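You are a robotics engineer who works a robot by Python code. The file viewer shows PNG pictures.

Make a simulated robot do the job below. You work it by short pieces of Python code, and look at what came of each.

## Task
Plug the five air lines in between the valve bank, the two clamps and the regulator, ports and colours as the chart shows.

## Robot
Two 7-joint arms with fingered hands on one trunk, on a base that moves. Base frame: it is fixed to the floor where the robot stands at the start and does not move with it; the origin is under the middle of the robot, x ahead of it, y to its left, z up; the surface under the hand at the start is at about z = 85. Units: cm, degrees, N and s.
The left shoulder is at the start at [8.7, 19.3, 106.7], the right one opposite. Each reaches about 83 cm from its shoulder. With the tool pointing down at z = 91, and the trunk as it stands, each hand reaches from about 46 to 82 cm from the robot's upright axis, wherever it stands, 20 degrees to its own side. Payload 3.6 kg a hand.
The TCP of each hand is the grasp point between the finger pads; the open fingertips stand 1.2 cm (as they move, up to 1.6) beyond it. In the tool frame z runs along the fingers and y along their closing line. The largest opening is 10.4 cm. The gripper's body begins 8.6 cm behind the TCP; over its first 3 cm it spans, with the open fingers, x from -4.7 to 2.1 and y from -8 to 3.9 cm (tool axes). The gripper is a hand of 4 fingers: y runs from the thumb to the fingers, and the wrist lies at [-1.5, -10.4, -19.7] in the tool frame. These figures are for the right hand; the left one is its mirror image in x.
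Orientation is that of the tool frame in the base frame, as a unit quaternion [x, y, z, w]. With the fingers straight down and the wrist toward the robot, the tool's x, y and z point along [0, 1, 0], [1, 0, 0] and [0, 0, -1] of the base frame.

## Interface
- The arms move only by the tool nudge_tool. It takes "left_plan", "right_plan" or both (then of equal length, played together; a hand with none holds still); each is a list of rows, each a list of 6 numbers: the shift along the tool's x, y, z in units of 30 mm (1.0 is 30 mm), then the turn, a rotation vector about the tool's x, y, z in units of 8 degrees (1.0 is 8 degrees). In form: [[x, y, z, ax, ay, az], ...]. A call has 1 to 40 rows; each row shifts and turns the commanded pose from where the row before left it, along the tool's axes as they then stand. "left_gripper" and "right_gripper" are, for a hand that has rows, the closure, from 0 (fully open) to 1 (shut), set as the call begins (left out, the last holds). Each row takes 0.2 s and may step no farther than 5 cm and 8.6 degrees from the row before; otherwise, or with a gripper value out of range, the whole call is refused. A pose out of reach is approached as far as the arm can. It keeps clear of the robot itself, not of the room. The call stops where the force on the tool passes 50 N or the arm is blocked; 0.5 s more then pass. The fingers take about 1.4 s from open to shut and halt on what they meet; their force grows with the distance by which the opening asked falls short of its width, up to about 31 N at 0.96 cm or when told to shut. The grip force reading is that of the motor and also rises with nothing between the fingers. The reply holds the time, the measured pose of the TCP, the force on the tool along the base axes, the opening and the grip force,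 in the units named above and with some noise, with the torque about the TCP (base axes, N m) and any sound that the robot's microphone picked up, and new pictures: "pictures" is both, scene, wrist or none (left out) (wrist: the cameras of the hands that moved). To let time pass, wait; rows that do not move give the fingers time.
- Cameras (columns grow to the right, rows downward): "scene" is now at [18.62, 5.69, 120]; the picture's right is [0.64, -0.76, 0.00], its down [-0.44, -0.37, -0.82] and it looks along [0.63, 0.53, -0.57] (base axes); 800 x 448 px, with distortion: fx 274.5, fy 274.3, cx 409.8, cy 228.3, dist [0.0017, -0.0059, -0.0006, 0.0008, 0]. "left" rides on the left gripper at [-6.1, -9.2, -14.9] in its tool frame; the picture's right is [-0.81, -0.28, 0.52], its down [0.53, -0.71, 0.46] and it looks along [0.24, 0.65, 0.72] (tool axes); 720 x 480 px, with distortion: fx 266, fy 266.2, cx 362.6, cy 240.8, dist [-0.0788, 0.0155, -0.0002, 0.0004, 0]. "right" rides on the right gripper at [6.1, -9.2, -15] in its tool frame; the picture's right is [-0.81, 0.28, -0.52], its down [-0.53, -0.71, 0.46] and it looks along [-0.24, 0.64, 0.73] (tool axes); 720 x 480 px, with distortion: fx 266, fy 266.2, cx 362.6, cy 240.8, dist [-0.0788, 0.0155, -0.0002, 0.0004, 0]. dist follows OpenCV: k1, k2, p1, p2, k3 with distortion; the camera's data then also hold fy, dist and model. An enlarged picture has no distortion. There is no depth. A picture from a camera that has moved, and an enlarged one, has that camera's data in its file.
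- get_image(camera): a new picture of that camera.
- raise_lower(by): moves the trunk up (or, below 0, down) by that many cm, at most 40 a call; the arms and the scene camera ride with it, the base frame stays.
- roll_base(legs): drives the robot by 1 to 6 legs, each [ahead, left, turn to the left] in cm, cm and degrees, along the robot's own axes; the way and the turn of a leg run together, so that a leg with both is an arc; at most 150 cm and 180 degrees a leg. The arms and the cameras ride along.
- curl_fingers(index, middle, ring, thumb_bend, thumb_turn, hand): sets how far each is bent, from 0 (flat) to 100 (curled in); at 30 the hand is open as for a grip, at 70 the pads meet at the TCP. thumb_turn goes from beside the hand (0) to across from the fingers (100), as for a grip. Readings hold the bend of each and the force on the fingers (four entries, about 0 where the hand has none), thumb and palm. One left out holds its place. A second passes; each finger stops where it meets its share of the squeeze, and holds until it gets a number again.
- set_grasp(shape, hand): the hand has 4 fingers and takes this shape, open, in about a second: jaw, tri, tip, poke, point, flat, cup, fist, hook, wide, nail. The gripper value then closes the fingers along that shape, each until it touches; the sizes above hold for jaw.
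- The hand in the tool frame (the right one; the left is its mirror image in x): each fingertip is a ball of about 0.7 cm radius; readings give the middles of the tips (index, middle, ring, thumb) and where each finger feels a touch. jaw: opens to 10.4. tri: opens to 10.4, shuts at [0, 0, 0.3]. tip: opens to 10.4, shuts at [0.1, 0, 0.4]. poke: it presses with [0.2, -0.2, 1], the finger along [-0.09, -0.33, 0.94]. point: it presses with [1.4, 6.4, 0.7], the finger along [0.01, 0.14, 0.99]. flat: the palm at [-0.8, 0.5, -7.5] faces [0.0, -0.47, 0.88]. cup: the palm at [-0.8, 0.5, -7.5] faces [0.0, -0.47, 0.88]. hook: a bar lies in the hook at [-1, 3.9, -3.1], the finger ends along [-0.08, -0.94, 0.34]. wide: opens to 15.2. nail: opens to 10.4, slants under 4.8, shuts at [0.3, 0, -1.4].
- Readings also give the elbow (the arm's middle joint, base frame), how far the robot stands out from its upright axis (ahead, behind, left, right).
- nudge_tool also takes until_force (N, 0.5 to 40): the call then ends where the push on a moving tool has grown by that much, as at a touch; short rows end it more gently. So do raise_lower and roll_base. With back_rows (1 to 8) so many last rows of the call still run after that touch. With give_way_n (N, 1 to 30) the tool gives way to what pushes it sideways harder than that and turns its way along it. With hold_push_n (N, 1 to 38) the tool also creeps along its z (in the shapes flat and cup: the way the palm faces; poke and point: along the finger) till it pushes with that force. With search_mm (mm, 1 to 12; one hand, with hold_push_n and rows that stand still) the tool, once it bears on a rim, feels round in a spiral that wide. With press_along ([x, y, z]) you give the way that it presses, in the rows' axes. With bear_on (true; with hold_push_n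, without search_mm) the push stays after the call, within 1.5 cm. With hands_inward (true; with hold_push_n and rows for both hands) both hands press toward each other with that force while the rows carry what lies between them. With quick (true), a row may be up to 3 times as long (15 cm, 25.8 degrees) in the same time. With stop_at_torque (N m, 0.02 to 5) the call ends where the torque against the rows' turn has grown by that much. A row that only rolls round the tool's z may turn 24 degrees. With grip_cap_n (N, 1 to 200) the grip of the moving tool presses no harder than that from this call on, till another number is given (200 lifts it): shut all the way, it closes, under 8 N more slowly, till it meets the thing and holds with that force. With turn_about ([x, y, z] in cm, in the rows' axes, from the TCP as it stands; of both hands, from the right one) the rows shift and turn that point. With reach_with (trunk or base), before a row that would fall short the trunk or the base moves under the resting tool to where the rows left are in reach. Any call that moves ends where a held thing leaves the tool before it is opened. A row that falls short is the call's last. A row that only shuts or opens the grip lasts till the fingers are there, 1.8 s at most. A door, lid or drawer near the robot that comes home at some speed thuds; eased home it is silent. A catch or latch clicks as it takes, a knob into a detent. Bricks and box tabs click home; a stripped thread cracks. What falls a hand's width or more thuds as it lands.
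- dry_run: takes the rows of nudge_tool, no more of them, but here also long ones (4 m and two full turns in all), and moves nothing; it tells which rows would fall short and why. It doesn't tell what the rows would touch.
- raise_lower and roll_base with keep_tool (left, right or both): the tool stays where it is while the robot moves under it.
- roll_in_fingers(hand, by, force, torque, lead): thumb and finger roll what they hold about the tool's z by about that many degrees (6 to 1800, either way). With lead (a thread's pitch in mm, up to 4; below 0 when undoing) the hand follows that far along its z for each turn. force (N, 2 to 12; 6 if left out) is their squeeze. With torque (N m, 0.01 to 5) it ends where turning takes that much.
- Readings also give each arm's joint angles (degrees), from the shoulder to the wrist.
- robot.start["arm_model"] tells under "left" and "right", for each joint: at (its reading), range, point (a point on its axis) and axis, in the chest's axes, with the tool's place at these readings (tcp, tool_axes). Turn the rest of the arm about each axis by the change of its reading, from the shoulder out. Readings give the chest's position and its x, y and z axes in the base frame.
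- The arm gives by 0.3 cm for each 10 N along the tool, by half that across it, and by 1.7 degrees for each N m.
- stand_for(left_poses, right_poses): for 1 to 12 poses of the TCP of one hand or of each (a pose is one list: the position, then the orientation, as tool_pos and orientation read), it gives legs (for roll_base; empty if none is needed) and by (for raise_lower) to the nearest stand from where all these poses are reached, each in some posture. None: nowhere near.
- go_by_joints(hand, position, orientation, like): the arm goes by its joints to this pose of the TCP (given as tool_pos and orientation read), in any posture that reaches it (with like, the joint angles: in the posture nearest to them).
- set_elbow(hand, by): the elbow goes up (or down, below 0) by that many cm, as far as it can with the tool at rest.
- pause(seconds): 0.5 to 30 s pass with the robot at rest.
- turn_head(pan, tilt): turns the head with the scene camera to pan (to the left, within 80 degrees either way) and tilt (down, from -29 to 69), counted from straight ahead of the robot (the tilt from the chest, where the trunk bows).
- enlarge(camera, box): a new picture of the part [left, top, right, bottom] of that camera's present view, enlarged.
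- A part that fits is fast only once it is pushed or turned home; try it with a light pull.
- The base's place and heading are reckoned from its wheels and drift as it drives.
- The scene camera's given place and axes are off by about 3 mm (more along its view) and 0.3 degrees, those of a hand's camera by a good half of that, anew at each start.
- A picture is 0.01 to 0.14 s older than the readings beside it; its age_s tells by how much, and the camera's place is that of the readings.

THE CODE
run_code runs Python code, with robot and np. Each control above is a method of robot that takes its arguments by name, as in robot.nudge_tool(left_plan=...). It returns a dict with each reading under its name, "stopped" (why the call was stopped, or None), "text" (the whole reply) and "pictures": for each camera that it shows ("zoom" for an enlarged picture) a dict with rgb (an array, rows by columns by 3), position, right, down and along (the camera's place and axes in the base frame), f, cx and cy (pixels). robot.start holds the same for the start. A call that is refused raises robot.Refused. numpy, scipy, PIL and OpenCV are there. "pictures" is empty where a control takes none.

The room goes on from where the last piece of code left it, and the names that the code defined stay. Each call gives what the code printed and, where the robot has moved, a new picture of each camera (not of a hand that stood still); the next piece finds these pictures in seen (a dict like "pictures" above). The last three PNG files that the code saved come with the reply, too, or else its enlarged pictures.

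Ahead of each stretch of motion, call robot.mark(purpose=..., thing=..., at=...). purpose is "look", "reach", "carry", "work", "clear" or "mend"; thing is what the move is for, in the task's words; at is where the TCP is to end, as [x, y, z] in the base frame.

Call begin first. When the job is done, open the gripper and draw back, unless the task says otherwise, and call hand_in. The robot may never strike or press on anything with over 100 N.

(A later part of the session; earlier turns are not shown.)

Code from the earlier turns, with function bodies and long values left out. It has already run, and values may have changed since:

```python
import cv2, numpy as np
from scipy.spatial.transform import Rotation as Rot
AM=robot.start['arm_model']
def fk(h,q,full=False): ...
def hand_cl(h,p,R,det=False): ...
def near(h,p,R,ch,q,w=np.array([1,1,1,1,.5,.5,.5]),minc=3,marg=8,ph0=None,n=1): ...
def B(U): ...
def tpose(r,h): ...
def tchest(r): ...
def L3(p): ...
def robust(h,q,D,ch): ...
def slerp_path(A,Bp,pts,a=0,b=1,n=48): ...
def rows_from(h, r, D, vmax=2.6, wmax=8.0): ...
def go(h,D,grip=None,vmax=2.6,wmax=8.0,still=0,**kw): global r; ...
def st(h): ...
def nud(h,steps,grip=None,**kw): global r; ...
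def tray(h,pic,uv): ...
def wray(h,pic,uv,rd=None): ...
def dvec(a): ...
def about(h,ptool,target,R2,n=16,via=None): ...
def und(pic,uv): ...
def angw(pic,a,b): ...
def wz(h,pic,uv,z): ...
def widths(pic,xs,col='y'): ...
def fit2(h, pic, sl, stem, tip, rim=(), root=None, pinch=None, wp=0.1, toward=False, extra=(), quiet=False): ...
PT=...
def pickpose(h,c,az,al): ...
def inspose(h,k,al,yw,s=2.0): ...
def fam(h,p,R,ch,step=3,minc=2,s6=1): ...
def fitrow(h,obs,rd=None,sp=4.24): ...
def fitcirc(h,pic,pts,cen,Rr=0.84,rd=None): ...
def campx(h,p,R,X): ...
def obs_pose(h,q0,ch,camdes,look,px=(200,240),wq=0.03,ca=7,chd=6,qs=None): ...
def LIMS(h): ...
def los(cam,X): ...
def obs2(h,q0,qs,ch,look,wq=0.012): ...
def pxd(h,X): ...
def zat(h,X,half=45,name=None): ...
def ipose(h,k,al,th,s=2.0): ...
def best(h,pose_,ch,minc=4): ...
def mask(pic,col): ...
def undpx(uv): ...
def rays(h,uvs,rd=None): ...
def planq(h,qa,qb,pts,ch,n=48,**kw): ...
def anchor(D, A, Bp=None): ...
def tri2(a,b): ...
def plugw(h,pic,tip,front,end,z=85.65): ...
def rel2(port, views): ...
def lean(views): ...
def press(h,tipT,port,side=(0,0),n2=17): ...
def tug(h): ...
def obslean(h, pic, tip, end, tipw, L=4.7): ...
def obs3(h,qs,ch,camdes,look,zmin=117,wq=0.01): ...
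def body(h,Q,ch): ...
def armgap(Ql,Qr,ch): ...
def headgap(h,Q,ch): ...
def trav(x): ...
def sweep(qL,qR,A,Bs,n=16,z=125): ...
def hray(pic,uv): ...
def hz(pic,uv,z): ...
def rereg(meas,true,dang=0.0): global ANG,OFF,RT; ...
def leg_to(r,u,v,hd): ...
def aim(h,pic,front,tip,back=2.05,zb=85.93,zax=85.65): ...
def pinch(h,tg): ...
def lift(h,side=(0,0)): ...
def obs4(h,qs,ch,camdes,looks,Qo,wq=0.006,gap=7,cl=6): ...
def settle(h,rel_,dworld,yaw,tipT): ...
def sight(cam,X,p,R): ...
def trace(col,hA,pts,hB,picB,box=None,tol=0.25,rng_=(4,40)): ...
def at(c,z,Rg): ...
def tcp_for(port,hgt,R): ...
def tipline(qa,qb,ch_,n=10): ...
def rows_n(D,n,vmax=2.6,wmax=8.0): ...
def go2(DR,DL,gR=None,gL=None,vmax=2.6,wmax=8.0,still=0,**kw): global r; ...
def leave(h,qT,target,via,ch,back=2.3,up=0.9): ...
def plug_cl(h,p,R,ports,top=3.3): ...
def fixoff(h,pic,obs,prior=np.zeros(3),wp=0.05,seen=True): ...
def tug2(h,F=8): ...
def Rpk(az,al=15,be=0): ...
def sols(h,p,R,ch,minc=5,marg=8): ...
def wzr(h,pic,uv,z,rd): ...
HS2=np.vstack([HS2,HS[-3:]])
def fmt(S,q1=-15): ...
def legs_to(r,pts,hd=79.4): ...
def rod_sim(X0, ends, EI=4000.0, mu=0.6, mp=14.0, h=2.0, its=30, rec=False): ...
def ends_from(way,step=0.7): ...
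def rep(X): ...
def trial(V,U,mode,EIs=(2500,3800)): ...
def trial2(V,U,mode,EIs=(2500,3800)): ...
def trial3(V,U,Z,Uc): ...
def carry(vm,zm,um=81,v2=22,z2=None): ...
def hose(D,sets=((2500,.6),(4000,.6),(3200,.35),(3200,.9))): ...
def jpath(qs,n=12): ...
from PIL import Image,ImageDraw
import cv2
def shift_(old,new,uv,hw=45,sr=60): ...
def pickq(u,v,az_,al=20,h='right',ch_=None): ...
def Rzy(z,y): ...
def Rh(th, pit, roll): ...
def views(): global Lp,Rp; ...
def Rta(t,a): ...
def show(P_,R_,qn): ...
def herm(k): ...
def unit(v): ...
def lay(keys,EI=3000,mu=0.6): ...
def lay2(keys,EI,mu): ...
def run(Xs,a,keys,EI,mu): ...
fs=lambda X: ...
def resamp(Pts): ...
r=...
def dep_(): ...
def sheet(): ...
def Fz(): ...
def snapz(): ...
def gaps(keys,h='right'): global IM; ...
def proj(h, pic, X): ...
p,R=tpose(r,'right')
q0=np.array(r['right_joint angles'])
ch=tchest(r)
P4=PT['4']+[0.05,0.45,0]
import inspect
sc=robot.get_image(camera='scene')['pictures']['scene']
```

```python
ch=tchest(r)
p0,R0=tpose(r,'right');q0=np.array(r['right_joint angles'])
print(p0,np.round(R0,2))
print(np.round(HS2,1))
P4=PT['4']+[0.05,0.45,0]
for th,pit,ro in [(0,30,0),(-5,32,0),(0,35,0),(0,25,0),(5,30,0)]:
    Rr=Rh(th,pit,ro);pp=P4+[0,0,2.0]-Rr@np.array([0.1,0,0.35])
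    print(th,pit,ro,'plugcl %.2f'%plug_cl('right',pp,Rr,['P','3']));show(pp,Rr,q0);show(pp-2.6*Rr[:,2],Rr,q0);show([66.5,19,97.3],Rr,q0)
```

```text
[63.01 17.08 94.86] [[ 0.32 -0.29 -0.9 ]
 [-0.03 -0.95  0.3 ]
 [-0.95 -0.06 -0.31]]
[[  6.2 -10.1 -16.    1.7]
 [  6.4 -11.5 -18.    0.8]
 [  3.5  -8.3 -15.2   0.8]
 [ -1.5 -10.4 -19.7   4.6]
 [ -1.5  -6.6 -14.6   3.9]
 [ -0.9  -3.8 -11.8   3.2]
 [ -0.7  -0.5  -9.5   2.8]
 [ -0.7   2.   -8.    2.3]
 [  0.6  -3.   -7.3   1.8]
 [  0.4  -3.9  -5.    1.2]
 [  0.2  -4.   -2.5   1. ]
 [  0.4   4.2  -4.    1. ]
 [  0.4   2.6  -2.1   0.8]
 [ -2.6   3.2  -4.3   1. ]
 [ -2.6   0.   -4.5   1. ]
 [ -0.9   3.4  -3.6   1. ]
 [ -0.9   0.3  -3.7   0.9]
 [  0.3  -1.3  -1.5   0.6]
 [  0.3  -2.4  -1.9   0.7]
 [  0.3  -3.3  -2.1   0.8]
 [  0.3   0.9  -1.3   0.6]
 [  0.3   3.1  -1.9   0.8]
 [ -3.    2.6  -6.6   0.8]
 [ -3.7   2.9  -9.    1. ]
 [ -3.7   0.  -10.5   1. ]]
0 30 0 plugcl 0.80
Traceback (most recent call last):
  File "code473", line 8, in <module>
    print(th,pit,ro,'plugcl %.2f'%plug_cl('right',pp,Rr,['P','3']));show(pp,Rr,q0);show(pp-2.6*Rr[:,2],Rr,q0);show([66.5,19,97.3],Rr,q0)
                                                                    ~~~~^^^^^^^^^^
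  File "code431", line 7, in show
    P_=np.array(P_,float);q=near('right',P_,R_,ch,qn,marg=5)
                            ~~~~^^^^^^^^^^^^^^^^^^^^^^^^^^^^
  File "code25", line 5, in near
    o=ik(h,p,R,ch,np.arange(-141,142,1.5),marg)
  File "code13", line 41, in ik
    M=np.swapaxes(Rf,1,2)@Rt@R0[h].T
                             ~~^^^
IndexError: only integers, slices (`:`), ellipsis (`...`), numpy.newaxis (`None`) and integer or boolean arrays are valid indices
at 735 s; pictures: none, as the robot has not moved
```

```python
Rnow=R0.copy()
R0={h:Rot.from_matrix(fk(h,[0]*7)[1]).as_matrix() for h in AM}
print(near('right',p0,Rnow,ch,q0,marg=-1),q0)
for th,pit,ro in [(0,30,0),(-5,32,0),(0,35,0),(0,25,0),(5,30,0)]:
    Rr=Rh(th,pit,ro);pp=P4+[0,0,2.0]-Rr@np.array([0.1,0,0.35])
    print(th,pit,ro,'plugcl %.2f'%plug_cl('right',pp,Rr,['P','3']));show(pp,Rr,q0);show(pp-2.6*Rr[:,2],Rr,q0);show([66.5,19,97.3],Rr,q0)
```

```text
[  3.35  79.59 -66.    39.2  -44.75 114.73 -94.41] [  3.7  79.3 -65.9  38.9 -45.2 114.9 -94.3]
0 30 0 plugcl 0.80
[61.85 22.02 94.89] t [-0.26  0.15 -0.96] a [-0.73 -0.47 -0.5 ] [ 10  90 -60  70 -59 103 -70] wrist [ 78.  32. 106.] cl 1.4
[64.1  22.02 96.19] t [-0.26  0.15 -0.96] a [-0.73 -0.47 -0.5 ] [ 11  90 -58  65 -61 107 -73] wrist [ 80.  32. 107.] cl 2.6
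[66.5 19.  97.3] t [-0.26  0.15 -0.96] a [-0.73 -0.47 -0.5 ] [  9  90 -60  58 -62 108 -81] wrist [ 83.  29. 108.] cl 3.8
-5 32 0 plugcl 0.82
[61.84 22.   94.9 ] t [-0.21  0.17 -0.96] a [-0.75 -0.4  -0.52] [  8  92 -62  70 -53 100 -69] wrist [ 79.  31. 107.] cl 1.4
[64.04 21.81 96.28] t [-0.21  0.17 -0.96] a [-0.75 -0.4  -0.52] [  9  92 -60  65 -55 104 -72] wrist [ 81.  31. 108.] cl 2.8
[66.5 19.  97.3] t [-0.21  0.17 -0.96] a [-0.75 -0.4  -0.52] [  7  91 -62  57 -56 106 -80] wrist [ 83.  28. 109.] cl 3.9
0 35 0 plugcl 0.73
[61.83 22.02 94.91] t [-0.17  0.15 -0.97] a [-0.68 -0.47 -0.56] [  8  94 -60  76 -57  97 -66] wrist [ 77.  32. 107.] cl 1.7
[63.96 22.02 96.4 ] t [-0.17  0.15 -0.97] a [-0.68 -0.47 -0.56] [ 10  94 -60  72 -59 101 -69] wrist [ 79.  32. 109.] cl 3.0
[66.5 19.  97.3] t [-0.17  0.15 -0.97] a [-0.68 -0.47 -0.56] [  8  95 -62  65 -59 102 -77] wrist [ 82.  29. 110.] cl 4.0
0 25 0 plugcl 0.87
[61.87 22.02 94.87] t [-0.34  0.15 -0.93] a [-0.77 -0.47 -0.43] [ 12  86 -60  64 -61 109 -74] wrist [ 79.  32. 105.] cl 1.2
[64.23 22.02 95.97] t [-0.34  0.15 -0.93] a [-0.77 -0.47 -0.43] [  62   85 -114   57  -57  110  -81] wrist [ 81.  32. 106.] cl 2.2
[66.5 19.  97.3] t [-0.34  0.15 -0.93] a [-0.77 -0.47 -0.43] [  73   85 -132   50  -56  110  -89] wrist [ 84.  29. 107.] cl 3.6
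5 30 0 plugcl 0.48
[61.85 22.04 94.89] t [-0.27  0.13 -0.96] a [-0.69 -0.53 -0.5 ] [ 10  90 -58  73 -63 103 -70] wrist [ 77.  34. 106.] cl 1.4
[64.1  22.24 96.19] t [-0.27  0.13 -0.96] a [-0.69 -0.53 -0.5 ] [ 12  90 -57  67 -66 108 -73] wrist [ 79.  34. 107.] cl 2.5
[66.5 19.  97.3] t [-0.27  0.13 -0.96] a [-0.69 -0.53 -0.5 ] [ 11  91 -60  62 -66 107 -81] wrist [ 82.  31. 108.] cl 3.7
at 735 s; pictures: none, as the robot has not moved
```

```python
R4=Rh(-6,29,0);pp=P4+[0,0,2.0]-R4@np.array([0.1,0,0.35]);pre=pp-2.6*R4[:,2]
print(pp,pre,'plugcl',plug_cl('right',pp,R4,['P','3']))
p0,Rn=tpose(r,'right')
way=np.array([66.3,19.8,97.2])
D=slerp_path(Rn,R4,[p0,p0+[1.3,0.1,0.9],[65.7,18.3,96.8],way],0.0,1.0,32)
print([round(float(hand_cl('right',*d)),1) for d in D[::4]],[round(float(plug_cl('right',*d,['P','4'])),1) for d in D[::4]])
robust('right',q0,D,ch)
o=robot.dry_run(right_plan=rows_from('right',r,D,1.2,5));print(o['text'][:500])
```

```text
[61.86 21.99 94.89] [64.12 21.76 96.15] plugcl 0.7893222854788716
[1.1, 1.5, 1.9, 2.3, 2.7, 3.0, 3.3, 3.5, 3.6] [1.7, 2.2, 2.7, 3.2, 3.7, 4.1, 4.5, 4.9, 5.3]
  end [ 18  88 -70  53 -57 111 -81] [ 63.  22. 127.] min arm 6.4 hand 1.2 maxerr [0. 0.]
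  end [ 13  88 -64  53 -58 111 -81] [ 63.  22. 127.] min arm 6.4 hand 1.2 maxerr [0. 0.]
  end [ 26  88 -78  53 -57 111 -81] [ 63.  22. 127.] min arm 6.4 hand 1.2 maxerr [0. 0.]
every row is in reach
right fingertips at the last pose, as now bent (base frame): [[65.0, 30.7, 97.4], [67.3, 32.9, 100.0], [67.1, 33.2, 101.9], [64.9, 34.0, 97.5]]
at 735 s; pictures: scene
```

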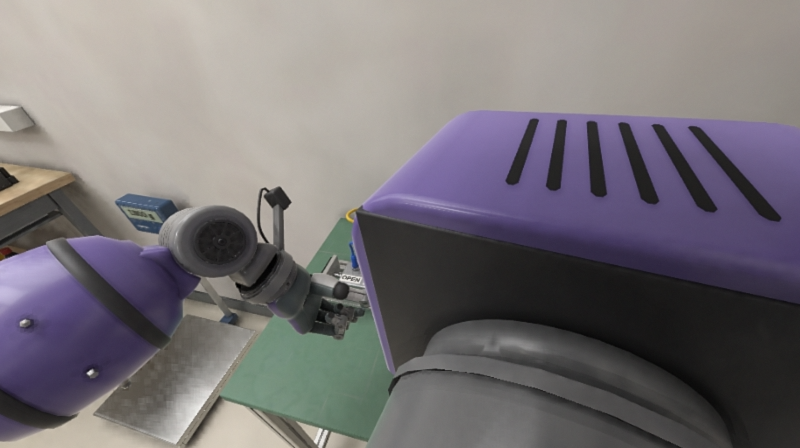

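```python
robot.mark(purpose='reach',thing='yellow air line at port 4',at=L3(pp))
go('right',D,vmax=1.2,wmax=5,still=1,until_force=8)
views()
```

```text
t 737.8 stop None | p [66.26 19.63 96.98] F [-0.4 -0.2 -0.8] open 1.65 ff 0.0 [0.0, 0.0, 0.1, 0.0, 0.0, 0.0]
   idx [ 0.34  1.61 -1.36] thb [ 0.26 -1.73 -1.51] q [ 20  88 -71  52 -58 111 -81] elb [ 63.  22. 127.]
at 738 s; pictures: scene, right, a.png, rr.png
```

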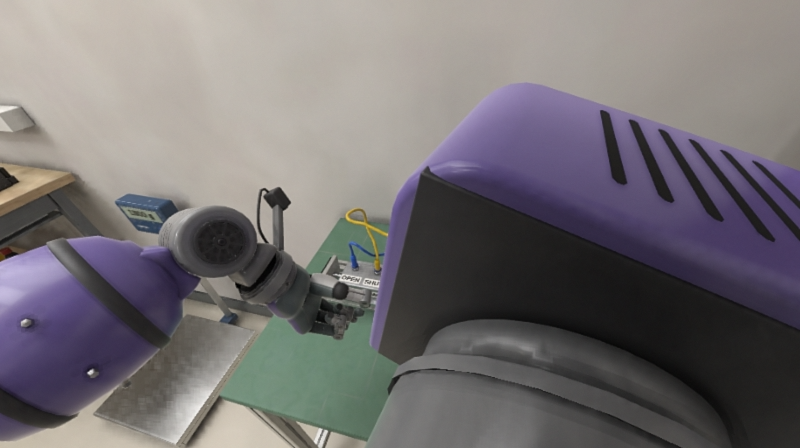

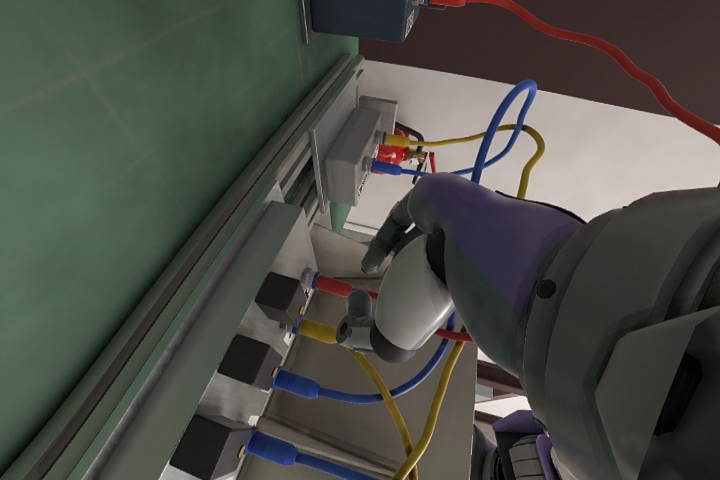

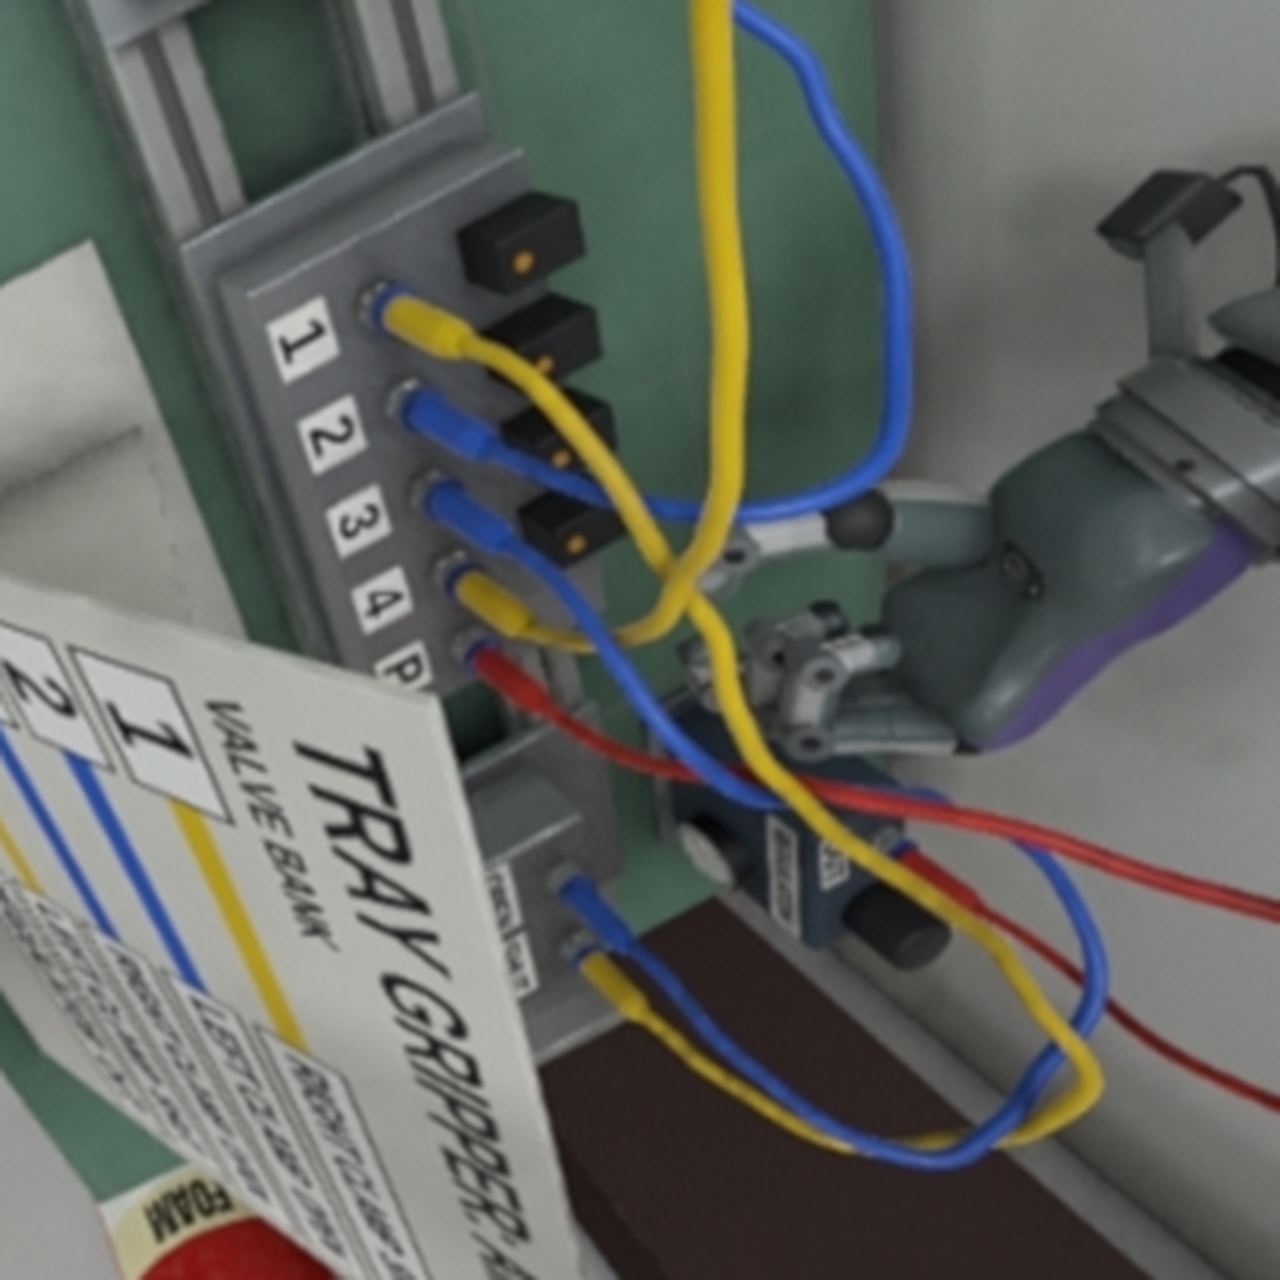

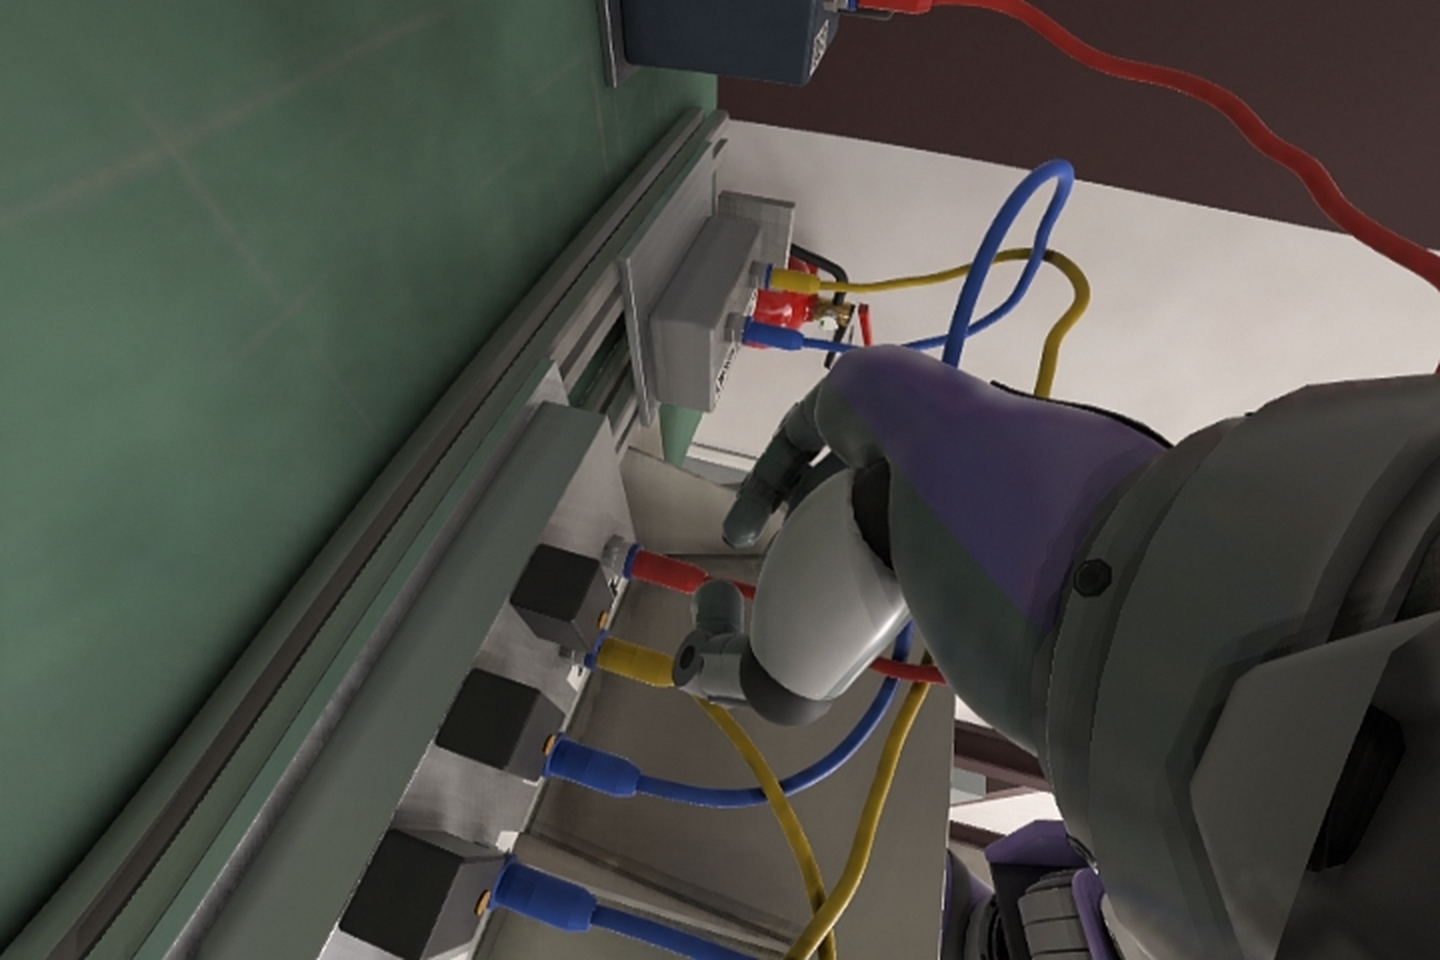

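```python
gaps(['P','4','3','2','REG','RS'])
Image.open('b.png').save('b2.png')
```

```text
P [318.03 283.89] 22
4 [298.94 328.23] 23
3 [275.88 381.98] 24
2 [248.17 447.22] 23
REG [434.74  -7.16] 17
RS [388.76 141.47] 15
at 738 s; pictures: none, as the robot has not moved
```

View /workdir/runs/start0/b.png

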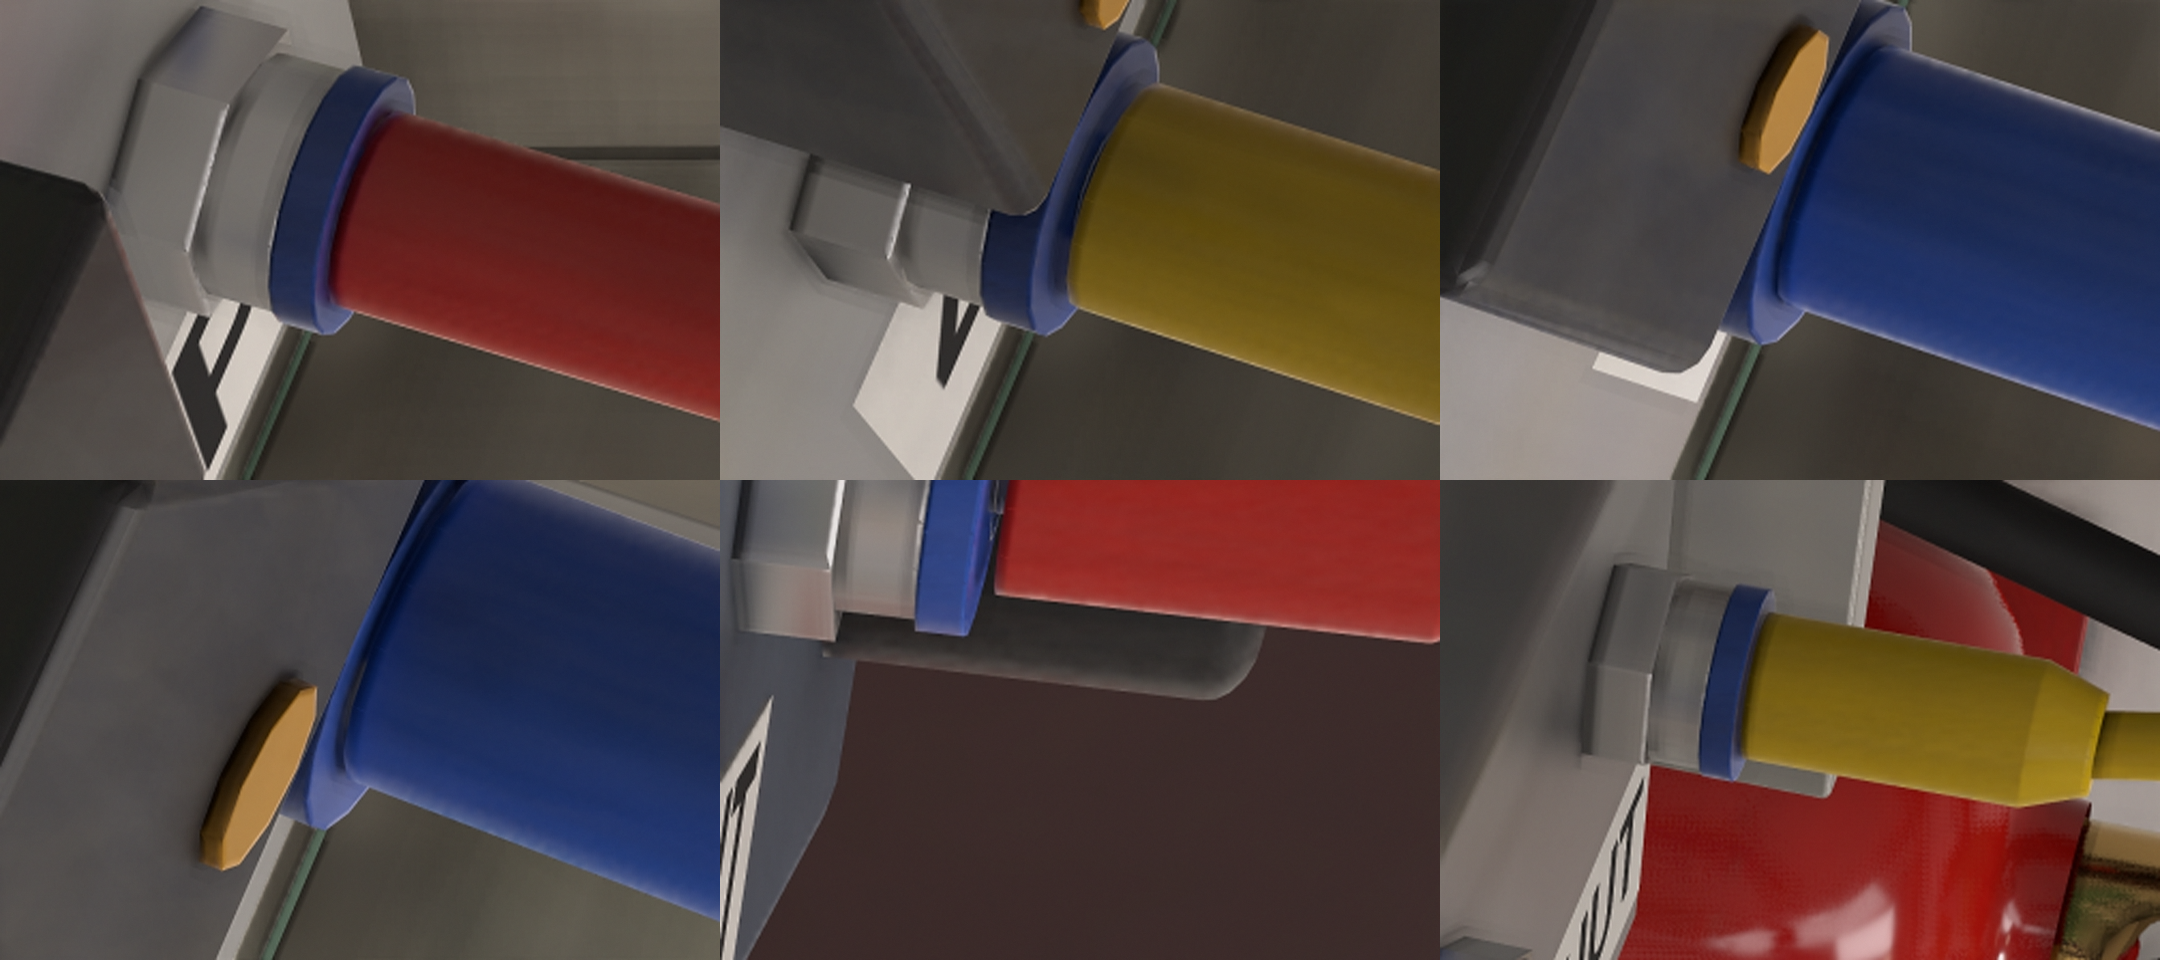

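```python
r=robot.set_grasp(shape='tip',hand='right');st('right')
p1,R1_=tpose(r,'right')
D=slerp_path(R1_,R4,[p1,[65.5,20.9,96.9],pre],0,1,16)
go('right',D,grip=0.76,vmax=0.7,wmax=4,still=2,until_force=5)
views()
zat('right',P4+[0,0,2],60,'z4')
```

```text
t 738.6 stop None | p [66.23 19.63 96.97] F [ 0.  -0.4  0. ] open 8.97 ff 0.1 [0.1, 0.0, 0.0, 0.0, 0.0, 0.0]
   idx [-0.03  5.78  0.39] thb [ 0.13 -5.7   0.24] q [ 20  88 -71  52 -58 111 -81] elb [ 63.  22. 127.]
t 740.9 stop None | p [64.01 21.79 96.25] F [-1.  -0.  -0.1] open 2.35 ff 0.1 [0.1, 0.1, 0.0, 0.0, 0.0, 0.1]
   idx [-0.02  1.87  0.36] thb [-0.03 -2.01  0.27] q [ 20  88 -70  59 -56 109 -74] elb [ 63.  22. 127.]
at 741 s; pictures: scene, right, a.png, rr.png
```

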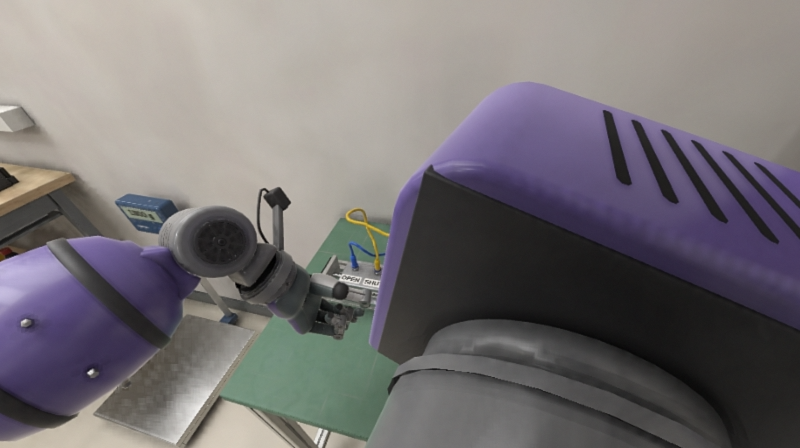

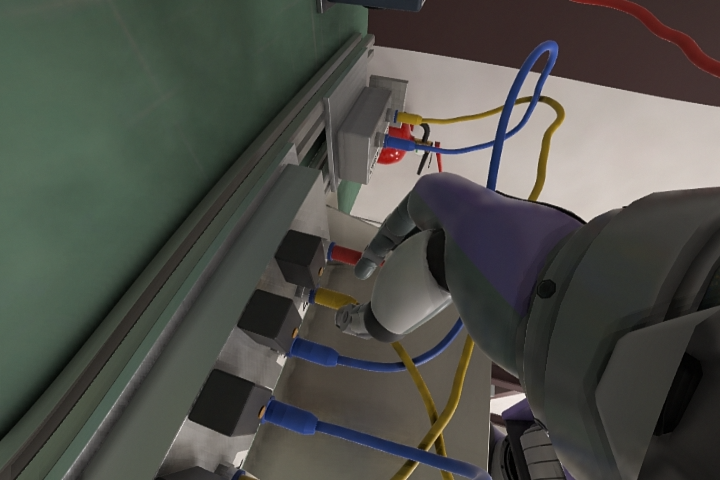

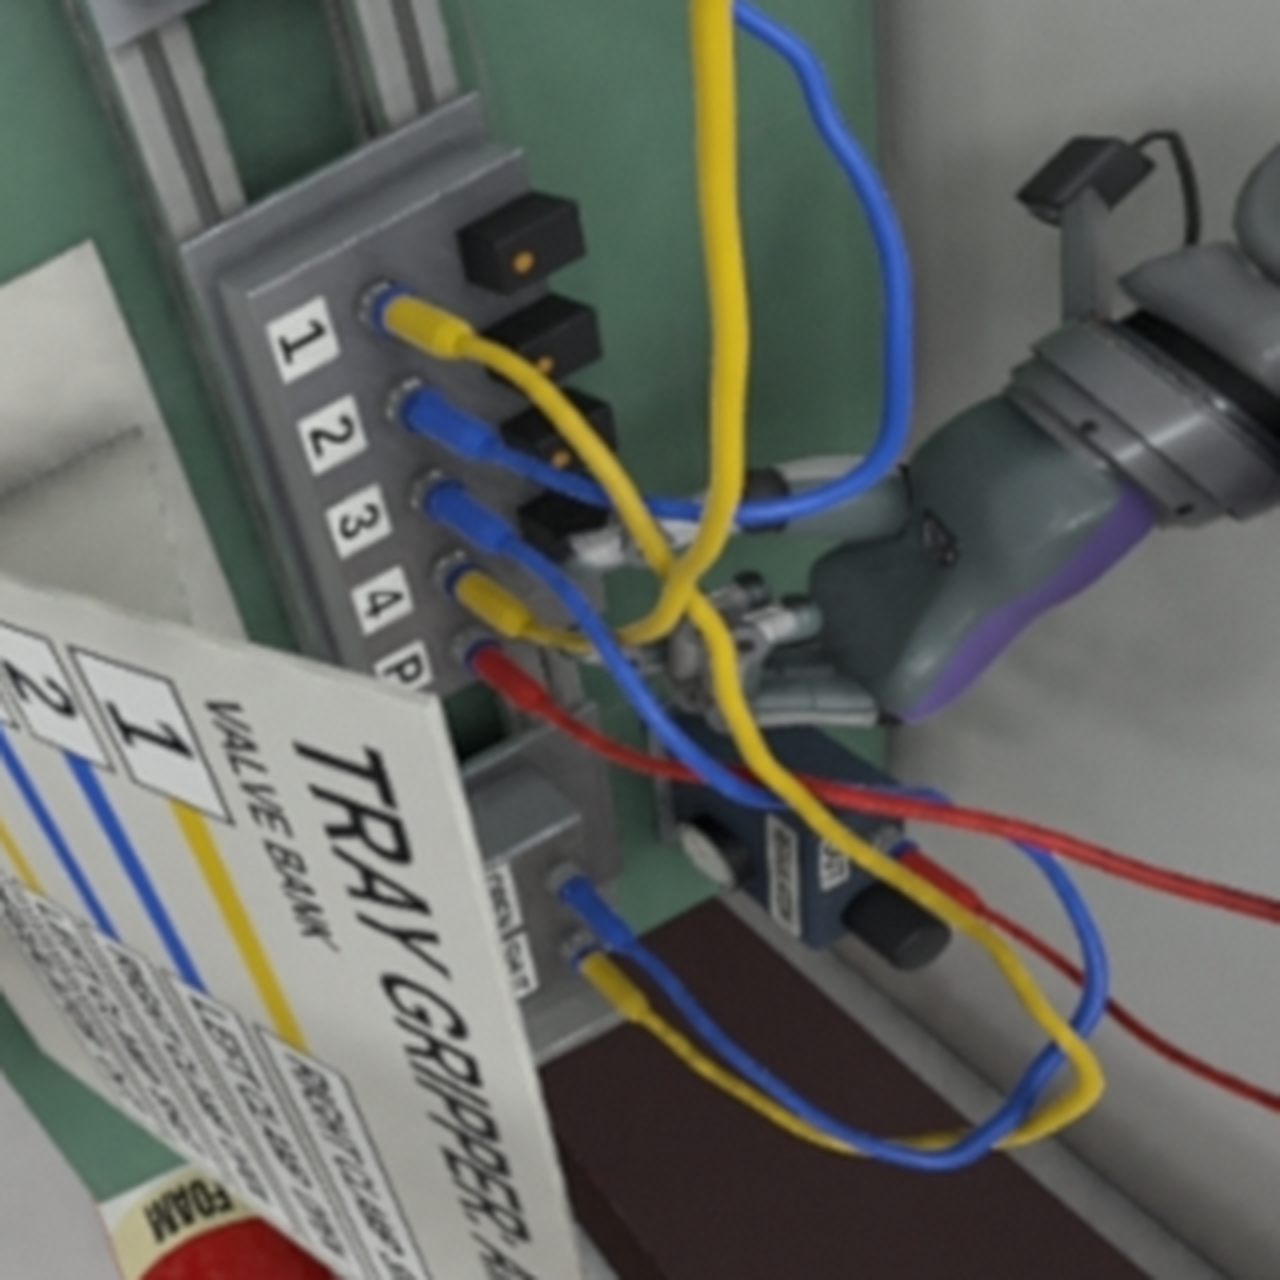

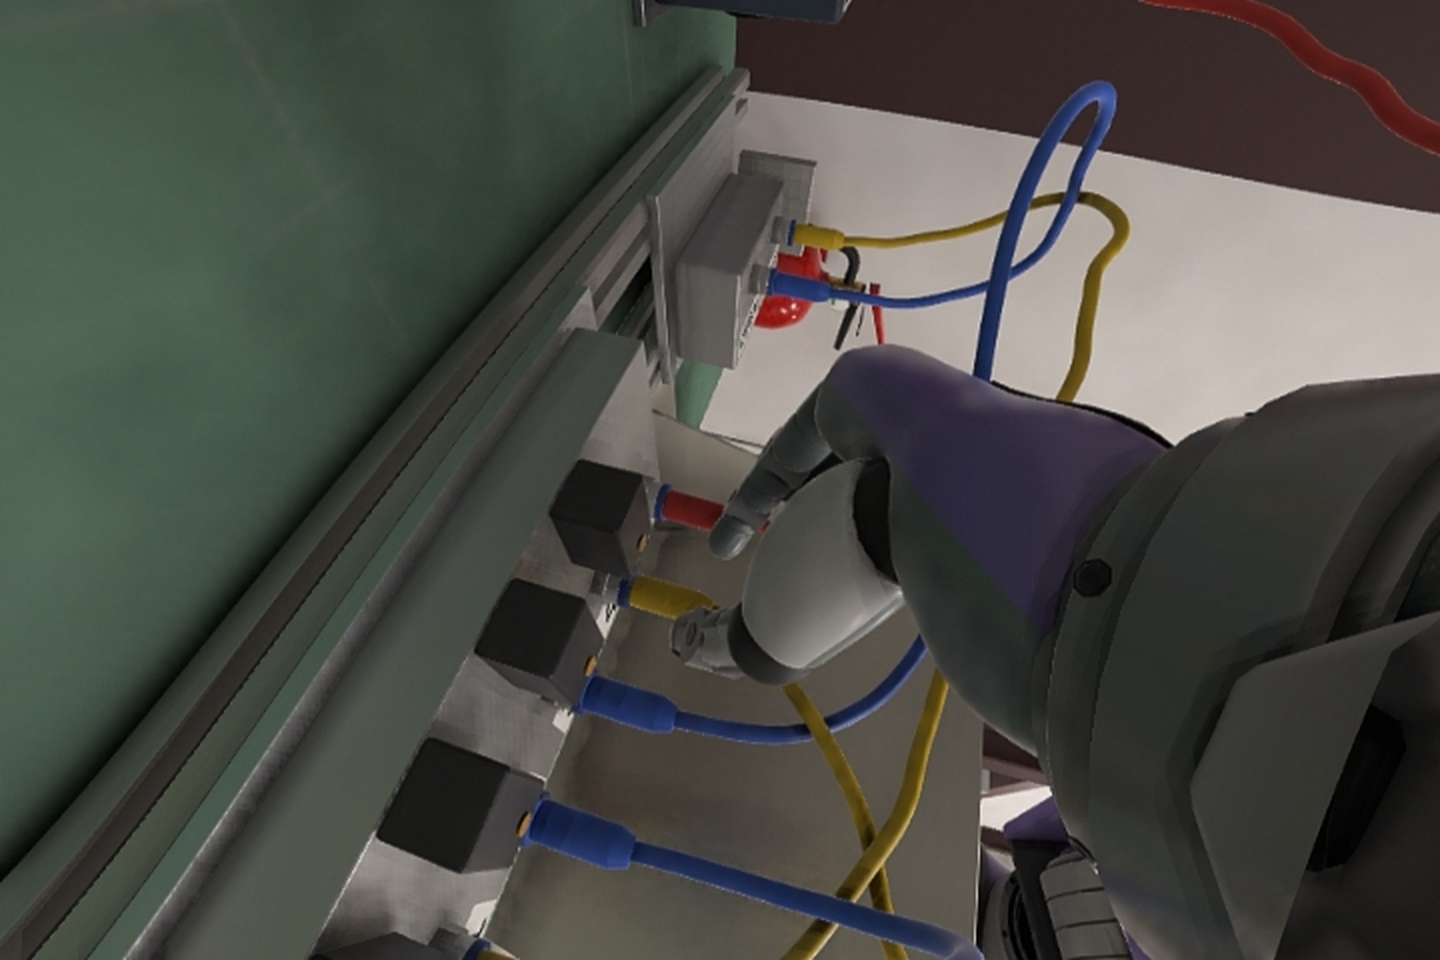

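```python
zR=zat('right',P4+[0,0,1.5],45,'z4R');zL=zat('left',P4+[1,0,2],36,'z4L')
def overlay(h,pic,pts,name):
    im=np.array(pic['rgb']).astype('uint8').copy()
    o,_=wray(h,pic,(pic['cx'],pic['cy']))
    for k,X in pts.items():
        u=proj(pic,B(X))[0]
        cv2.circle(im,tuple(int(a) for a in u),3,(0,255,0),-1);cv2.putText(im,k,(int(u[0])+4,int(u[1])),0,0.5,(0,255,0))
    Image.fromarray(im).resize((1440,960)).save(name)
p1,R1_=tpose(r,'right');t=np.array(r['right_fingertips'])
pts={'port':P4,'2':P4+[0,0,2],'3':P4+[0,0,3.2],'i':p1+R1_@t[0],'t':p1+R1_@t[3]}
overlay('right',zR,pts,'oR.png');overlay('left',zL,pts,'oL.png')
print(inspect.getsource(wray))
```

```text
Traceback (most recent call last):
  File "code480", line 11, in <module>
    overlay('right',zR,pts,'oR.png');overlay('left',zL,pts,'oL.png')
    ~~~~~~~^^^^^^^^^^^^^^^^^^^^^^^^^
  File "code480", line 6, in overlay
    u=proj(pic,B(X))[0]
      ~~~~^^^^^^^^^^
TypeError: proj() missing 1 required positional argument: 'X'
at 741 s; pictures: 1052_zoom.png, 1053_zoom.png
```

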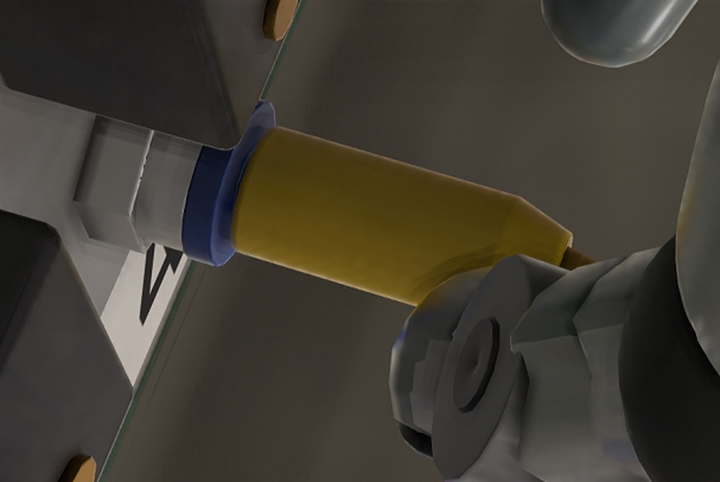

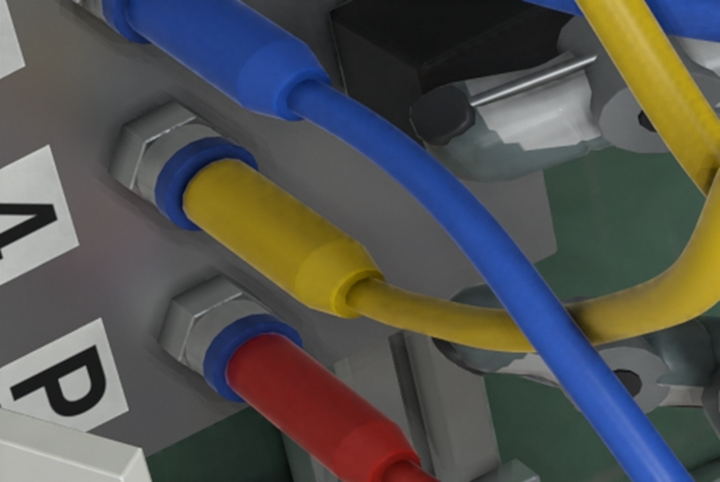

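```python
def tr(a,b):
    X,e=tri2(wray('right',zR,a),wray('left',zL,b));return X,e
for n,a,b in [('port',(243,186),(213,192)),('top',(562,270),(365,297)),('idx',(603,14),(474,331))]:
    X,e=tr(a,b);print(n,X,'%.2f'%e)
print('idx kin',p1+R1_@t[0],'thb',p1+R1_@t[3],'P4',P4)
# the right camera's ray alone, at the known height and at the known depth
for n,a,zz in [('port',(243,186),92.63)]:
    o,w=wray('right',zR,a);print(o,w,'at u',o+w*(61.6-o[0])/w[0],'at z',wz('right',zR,a,zz))
o,w=wray('left',zL,(213,192));print(o,w,wz('left',zL,(213,192),92.63))
for n,b,X in [('idx',(474,331),p1+R1_@t[0]),('thb',(455,140),p1+R1_@t[3])]:
    o,w=wray('left',zL,b);print(n,'offset of the ray from kinematics',o+w*((X-o)@w)-X)
o,w=wray('right',zR,(603,14));X=p1+R1_@t[0];print(o+w*((X-o)@w)-X)
```

```text
port [61.82 22.08 92.76] 0.22
top [61.93 22.03 96.01] 0.20
idx [63.61 20.13 95.85] 0.13
idx kin [63.49 19.96 96.1 ] thb [63.97 23.81 96.14] P4 [61.6  22.02 92.63]
[80.95 29.29 98.1 ] [-0.91 -0.34 -0.25] at u [61.6  21.92 92.79] at z [61.04 21.71 92.63]
[ 44.76  54.09 123.78] [ 0.36 -0.67 -0.65] [61.84 22.1  92.63]
idx offset of the ray from kinematics [ 0.07  0.26 -0.27]
thb offset of the ray from kinematics [-0.06  0.27 -0.33]
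[-0.01  0.07 -0.22]
at 741 s; pictures: none, as the robot has not moved
```

```python
tg=np.array([61.75,21.98,94.72])-R4@np.array([0,-0.07,0.22]);print(tg)
d_=tg-p1
nud('right',[d_*0.2,d_*0.35,d_*0.3,d_*0.15,[0,0,0]],until_force=3)
zR=zat('right',P4+[0,0,1.5],45,'z4R');zL=zat('left',P4+[0.3,0,2],36,'z4L')
```

```text
[61.93 21.89 94.83]
t 742.3 stop None | p [61.98 22.01 94.66] F [-0.5 -0.3  0. ] open 2.35 ff 0.1 [0.0, 0.0, 0.0, 0.0, 0.0, 0.0]
   idx [-0.02  1.87  0.36] thb [-0.03 -2.01  0.27] q [ 19  89 -71  65 -54 105 -71] elb [ 63.  22. 127.]
at 742 s; pictures: scene, right, 1055_zoom.png, 1056_zoom.png
```

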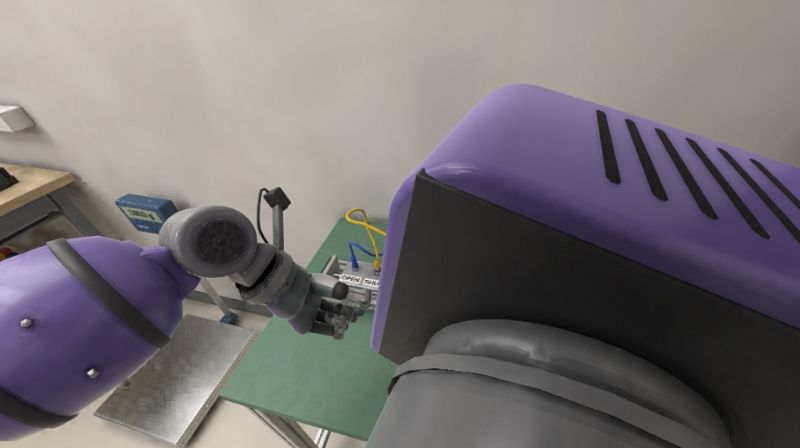

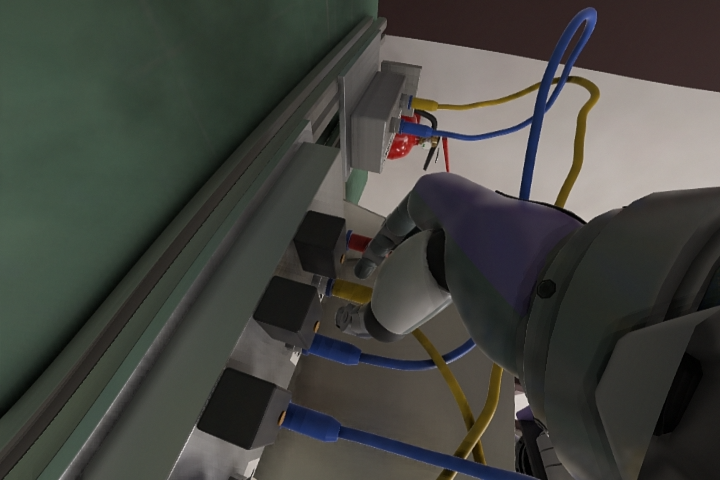

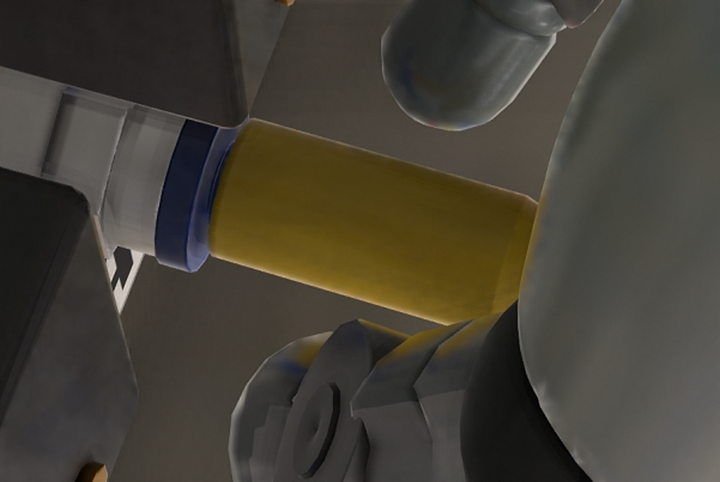

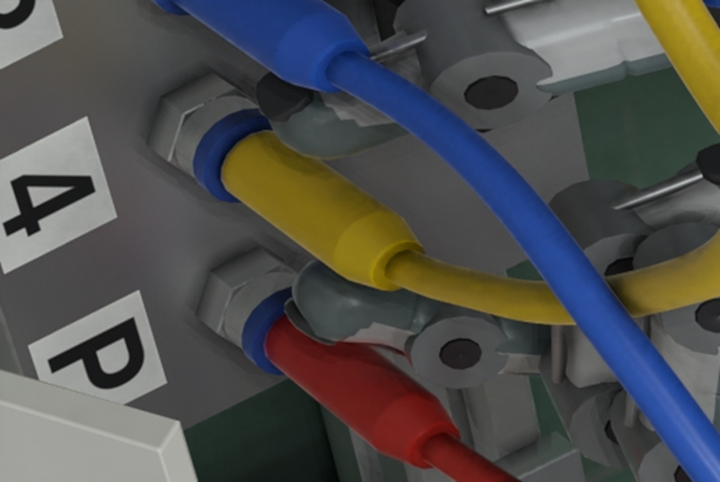

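```python
robot.mark(purpose='work',thing='yellow air line at port 4',at=L3(tg-[0,0,0.7]))
nud('right',[[0,0,0]]*5,grip=1.0,grip_cap_n=20);print(r.get('right_touch'))
F0=Fz();print('F0',F0)
if 0.8<r['right_opening']<1.5:
    nud('right',[[0,0,-0.1]]*9,until_force=float(np.clip(13-F0,5,16)));print(r.get('heard'),r.get('right_touch'),Fz())
zR=zat('right',P4+[0,0,1.5],45,'z4R');zL=zat('left',P4+[0.3,0,2],36,'z4L')
```

```text
t 744.5 stop None | p [62.   22.04 94.66] F [-0.3  0.3  1.4] open 1.02 ff 8.3 [7.5, 0.1, 0.0, 0.0, 8.1, 0.0]
   idx [0.07 1.11 0.39] thb [-0.11 -1.08  0.3 ] q [ 19  89 -71  65 -54 105 -71] elb [ 63.  22. 127.]
[[0.03, 0.71, 0.51], None, None, [-0.05, -0.58, 0.43]]
F0 1.4
t 746.6 stop None | p [62.23 21.9  94.29] F [ 2.3  2.1 11.2] open 0.89 ff 20.1 [17.5, 0.1, 0.1, 0.0, 18.8, 0.0]
   idx [-0.01  1.01  0.33] thb [-0.17 -0.94  0.23] q [ 19  87 -71  63 -55 105 -72] elb [ 63.  22. 127.]
None [[0.03, 0.62, 0.34], None, None, [-0.35, -0.5, 0.28]] 11.2
at 747 s; pictures: scene, right, 1060_zoom.png, 1061_zoom.png
```

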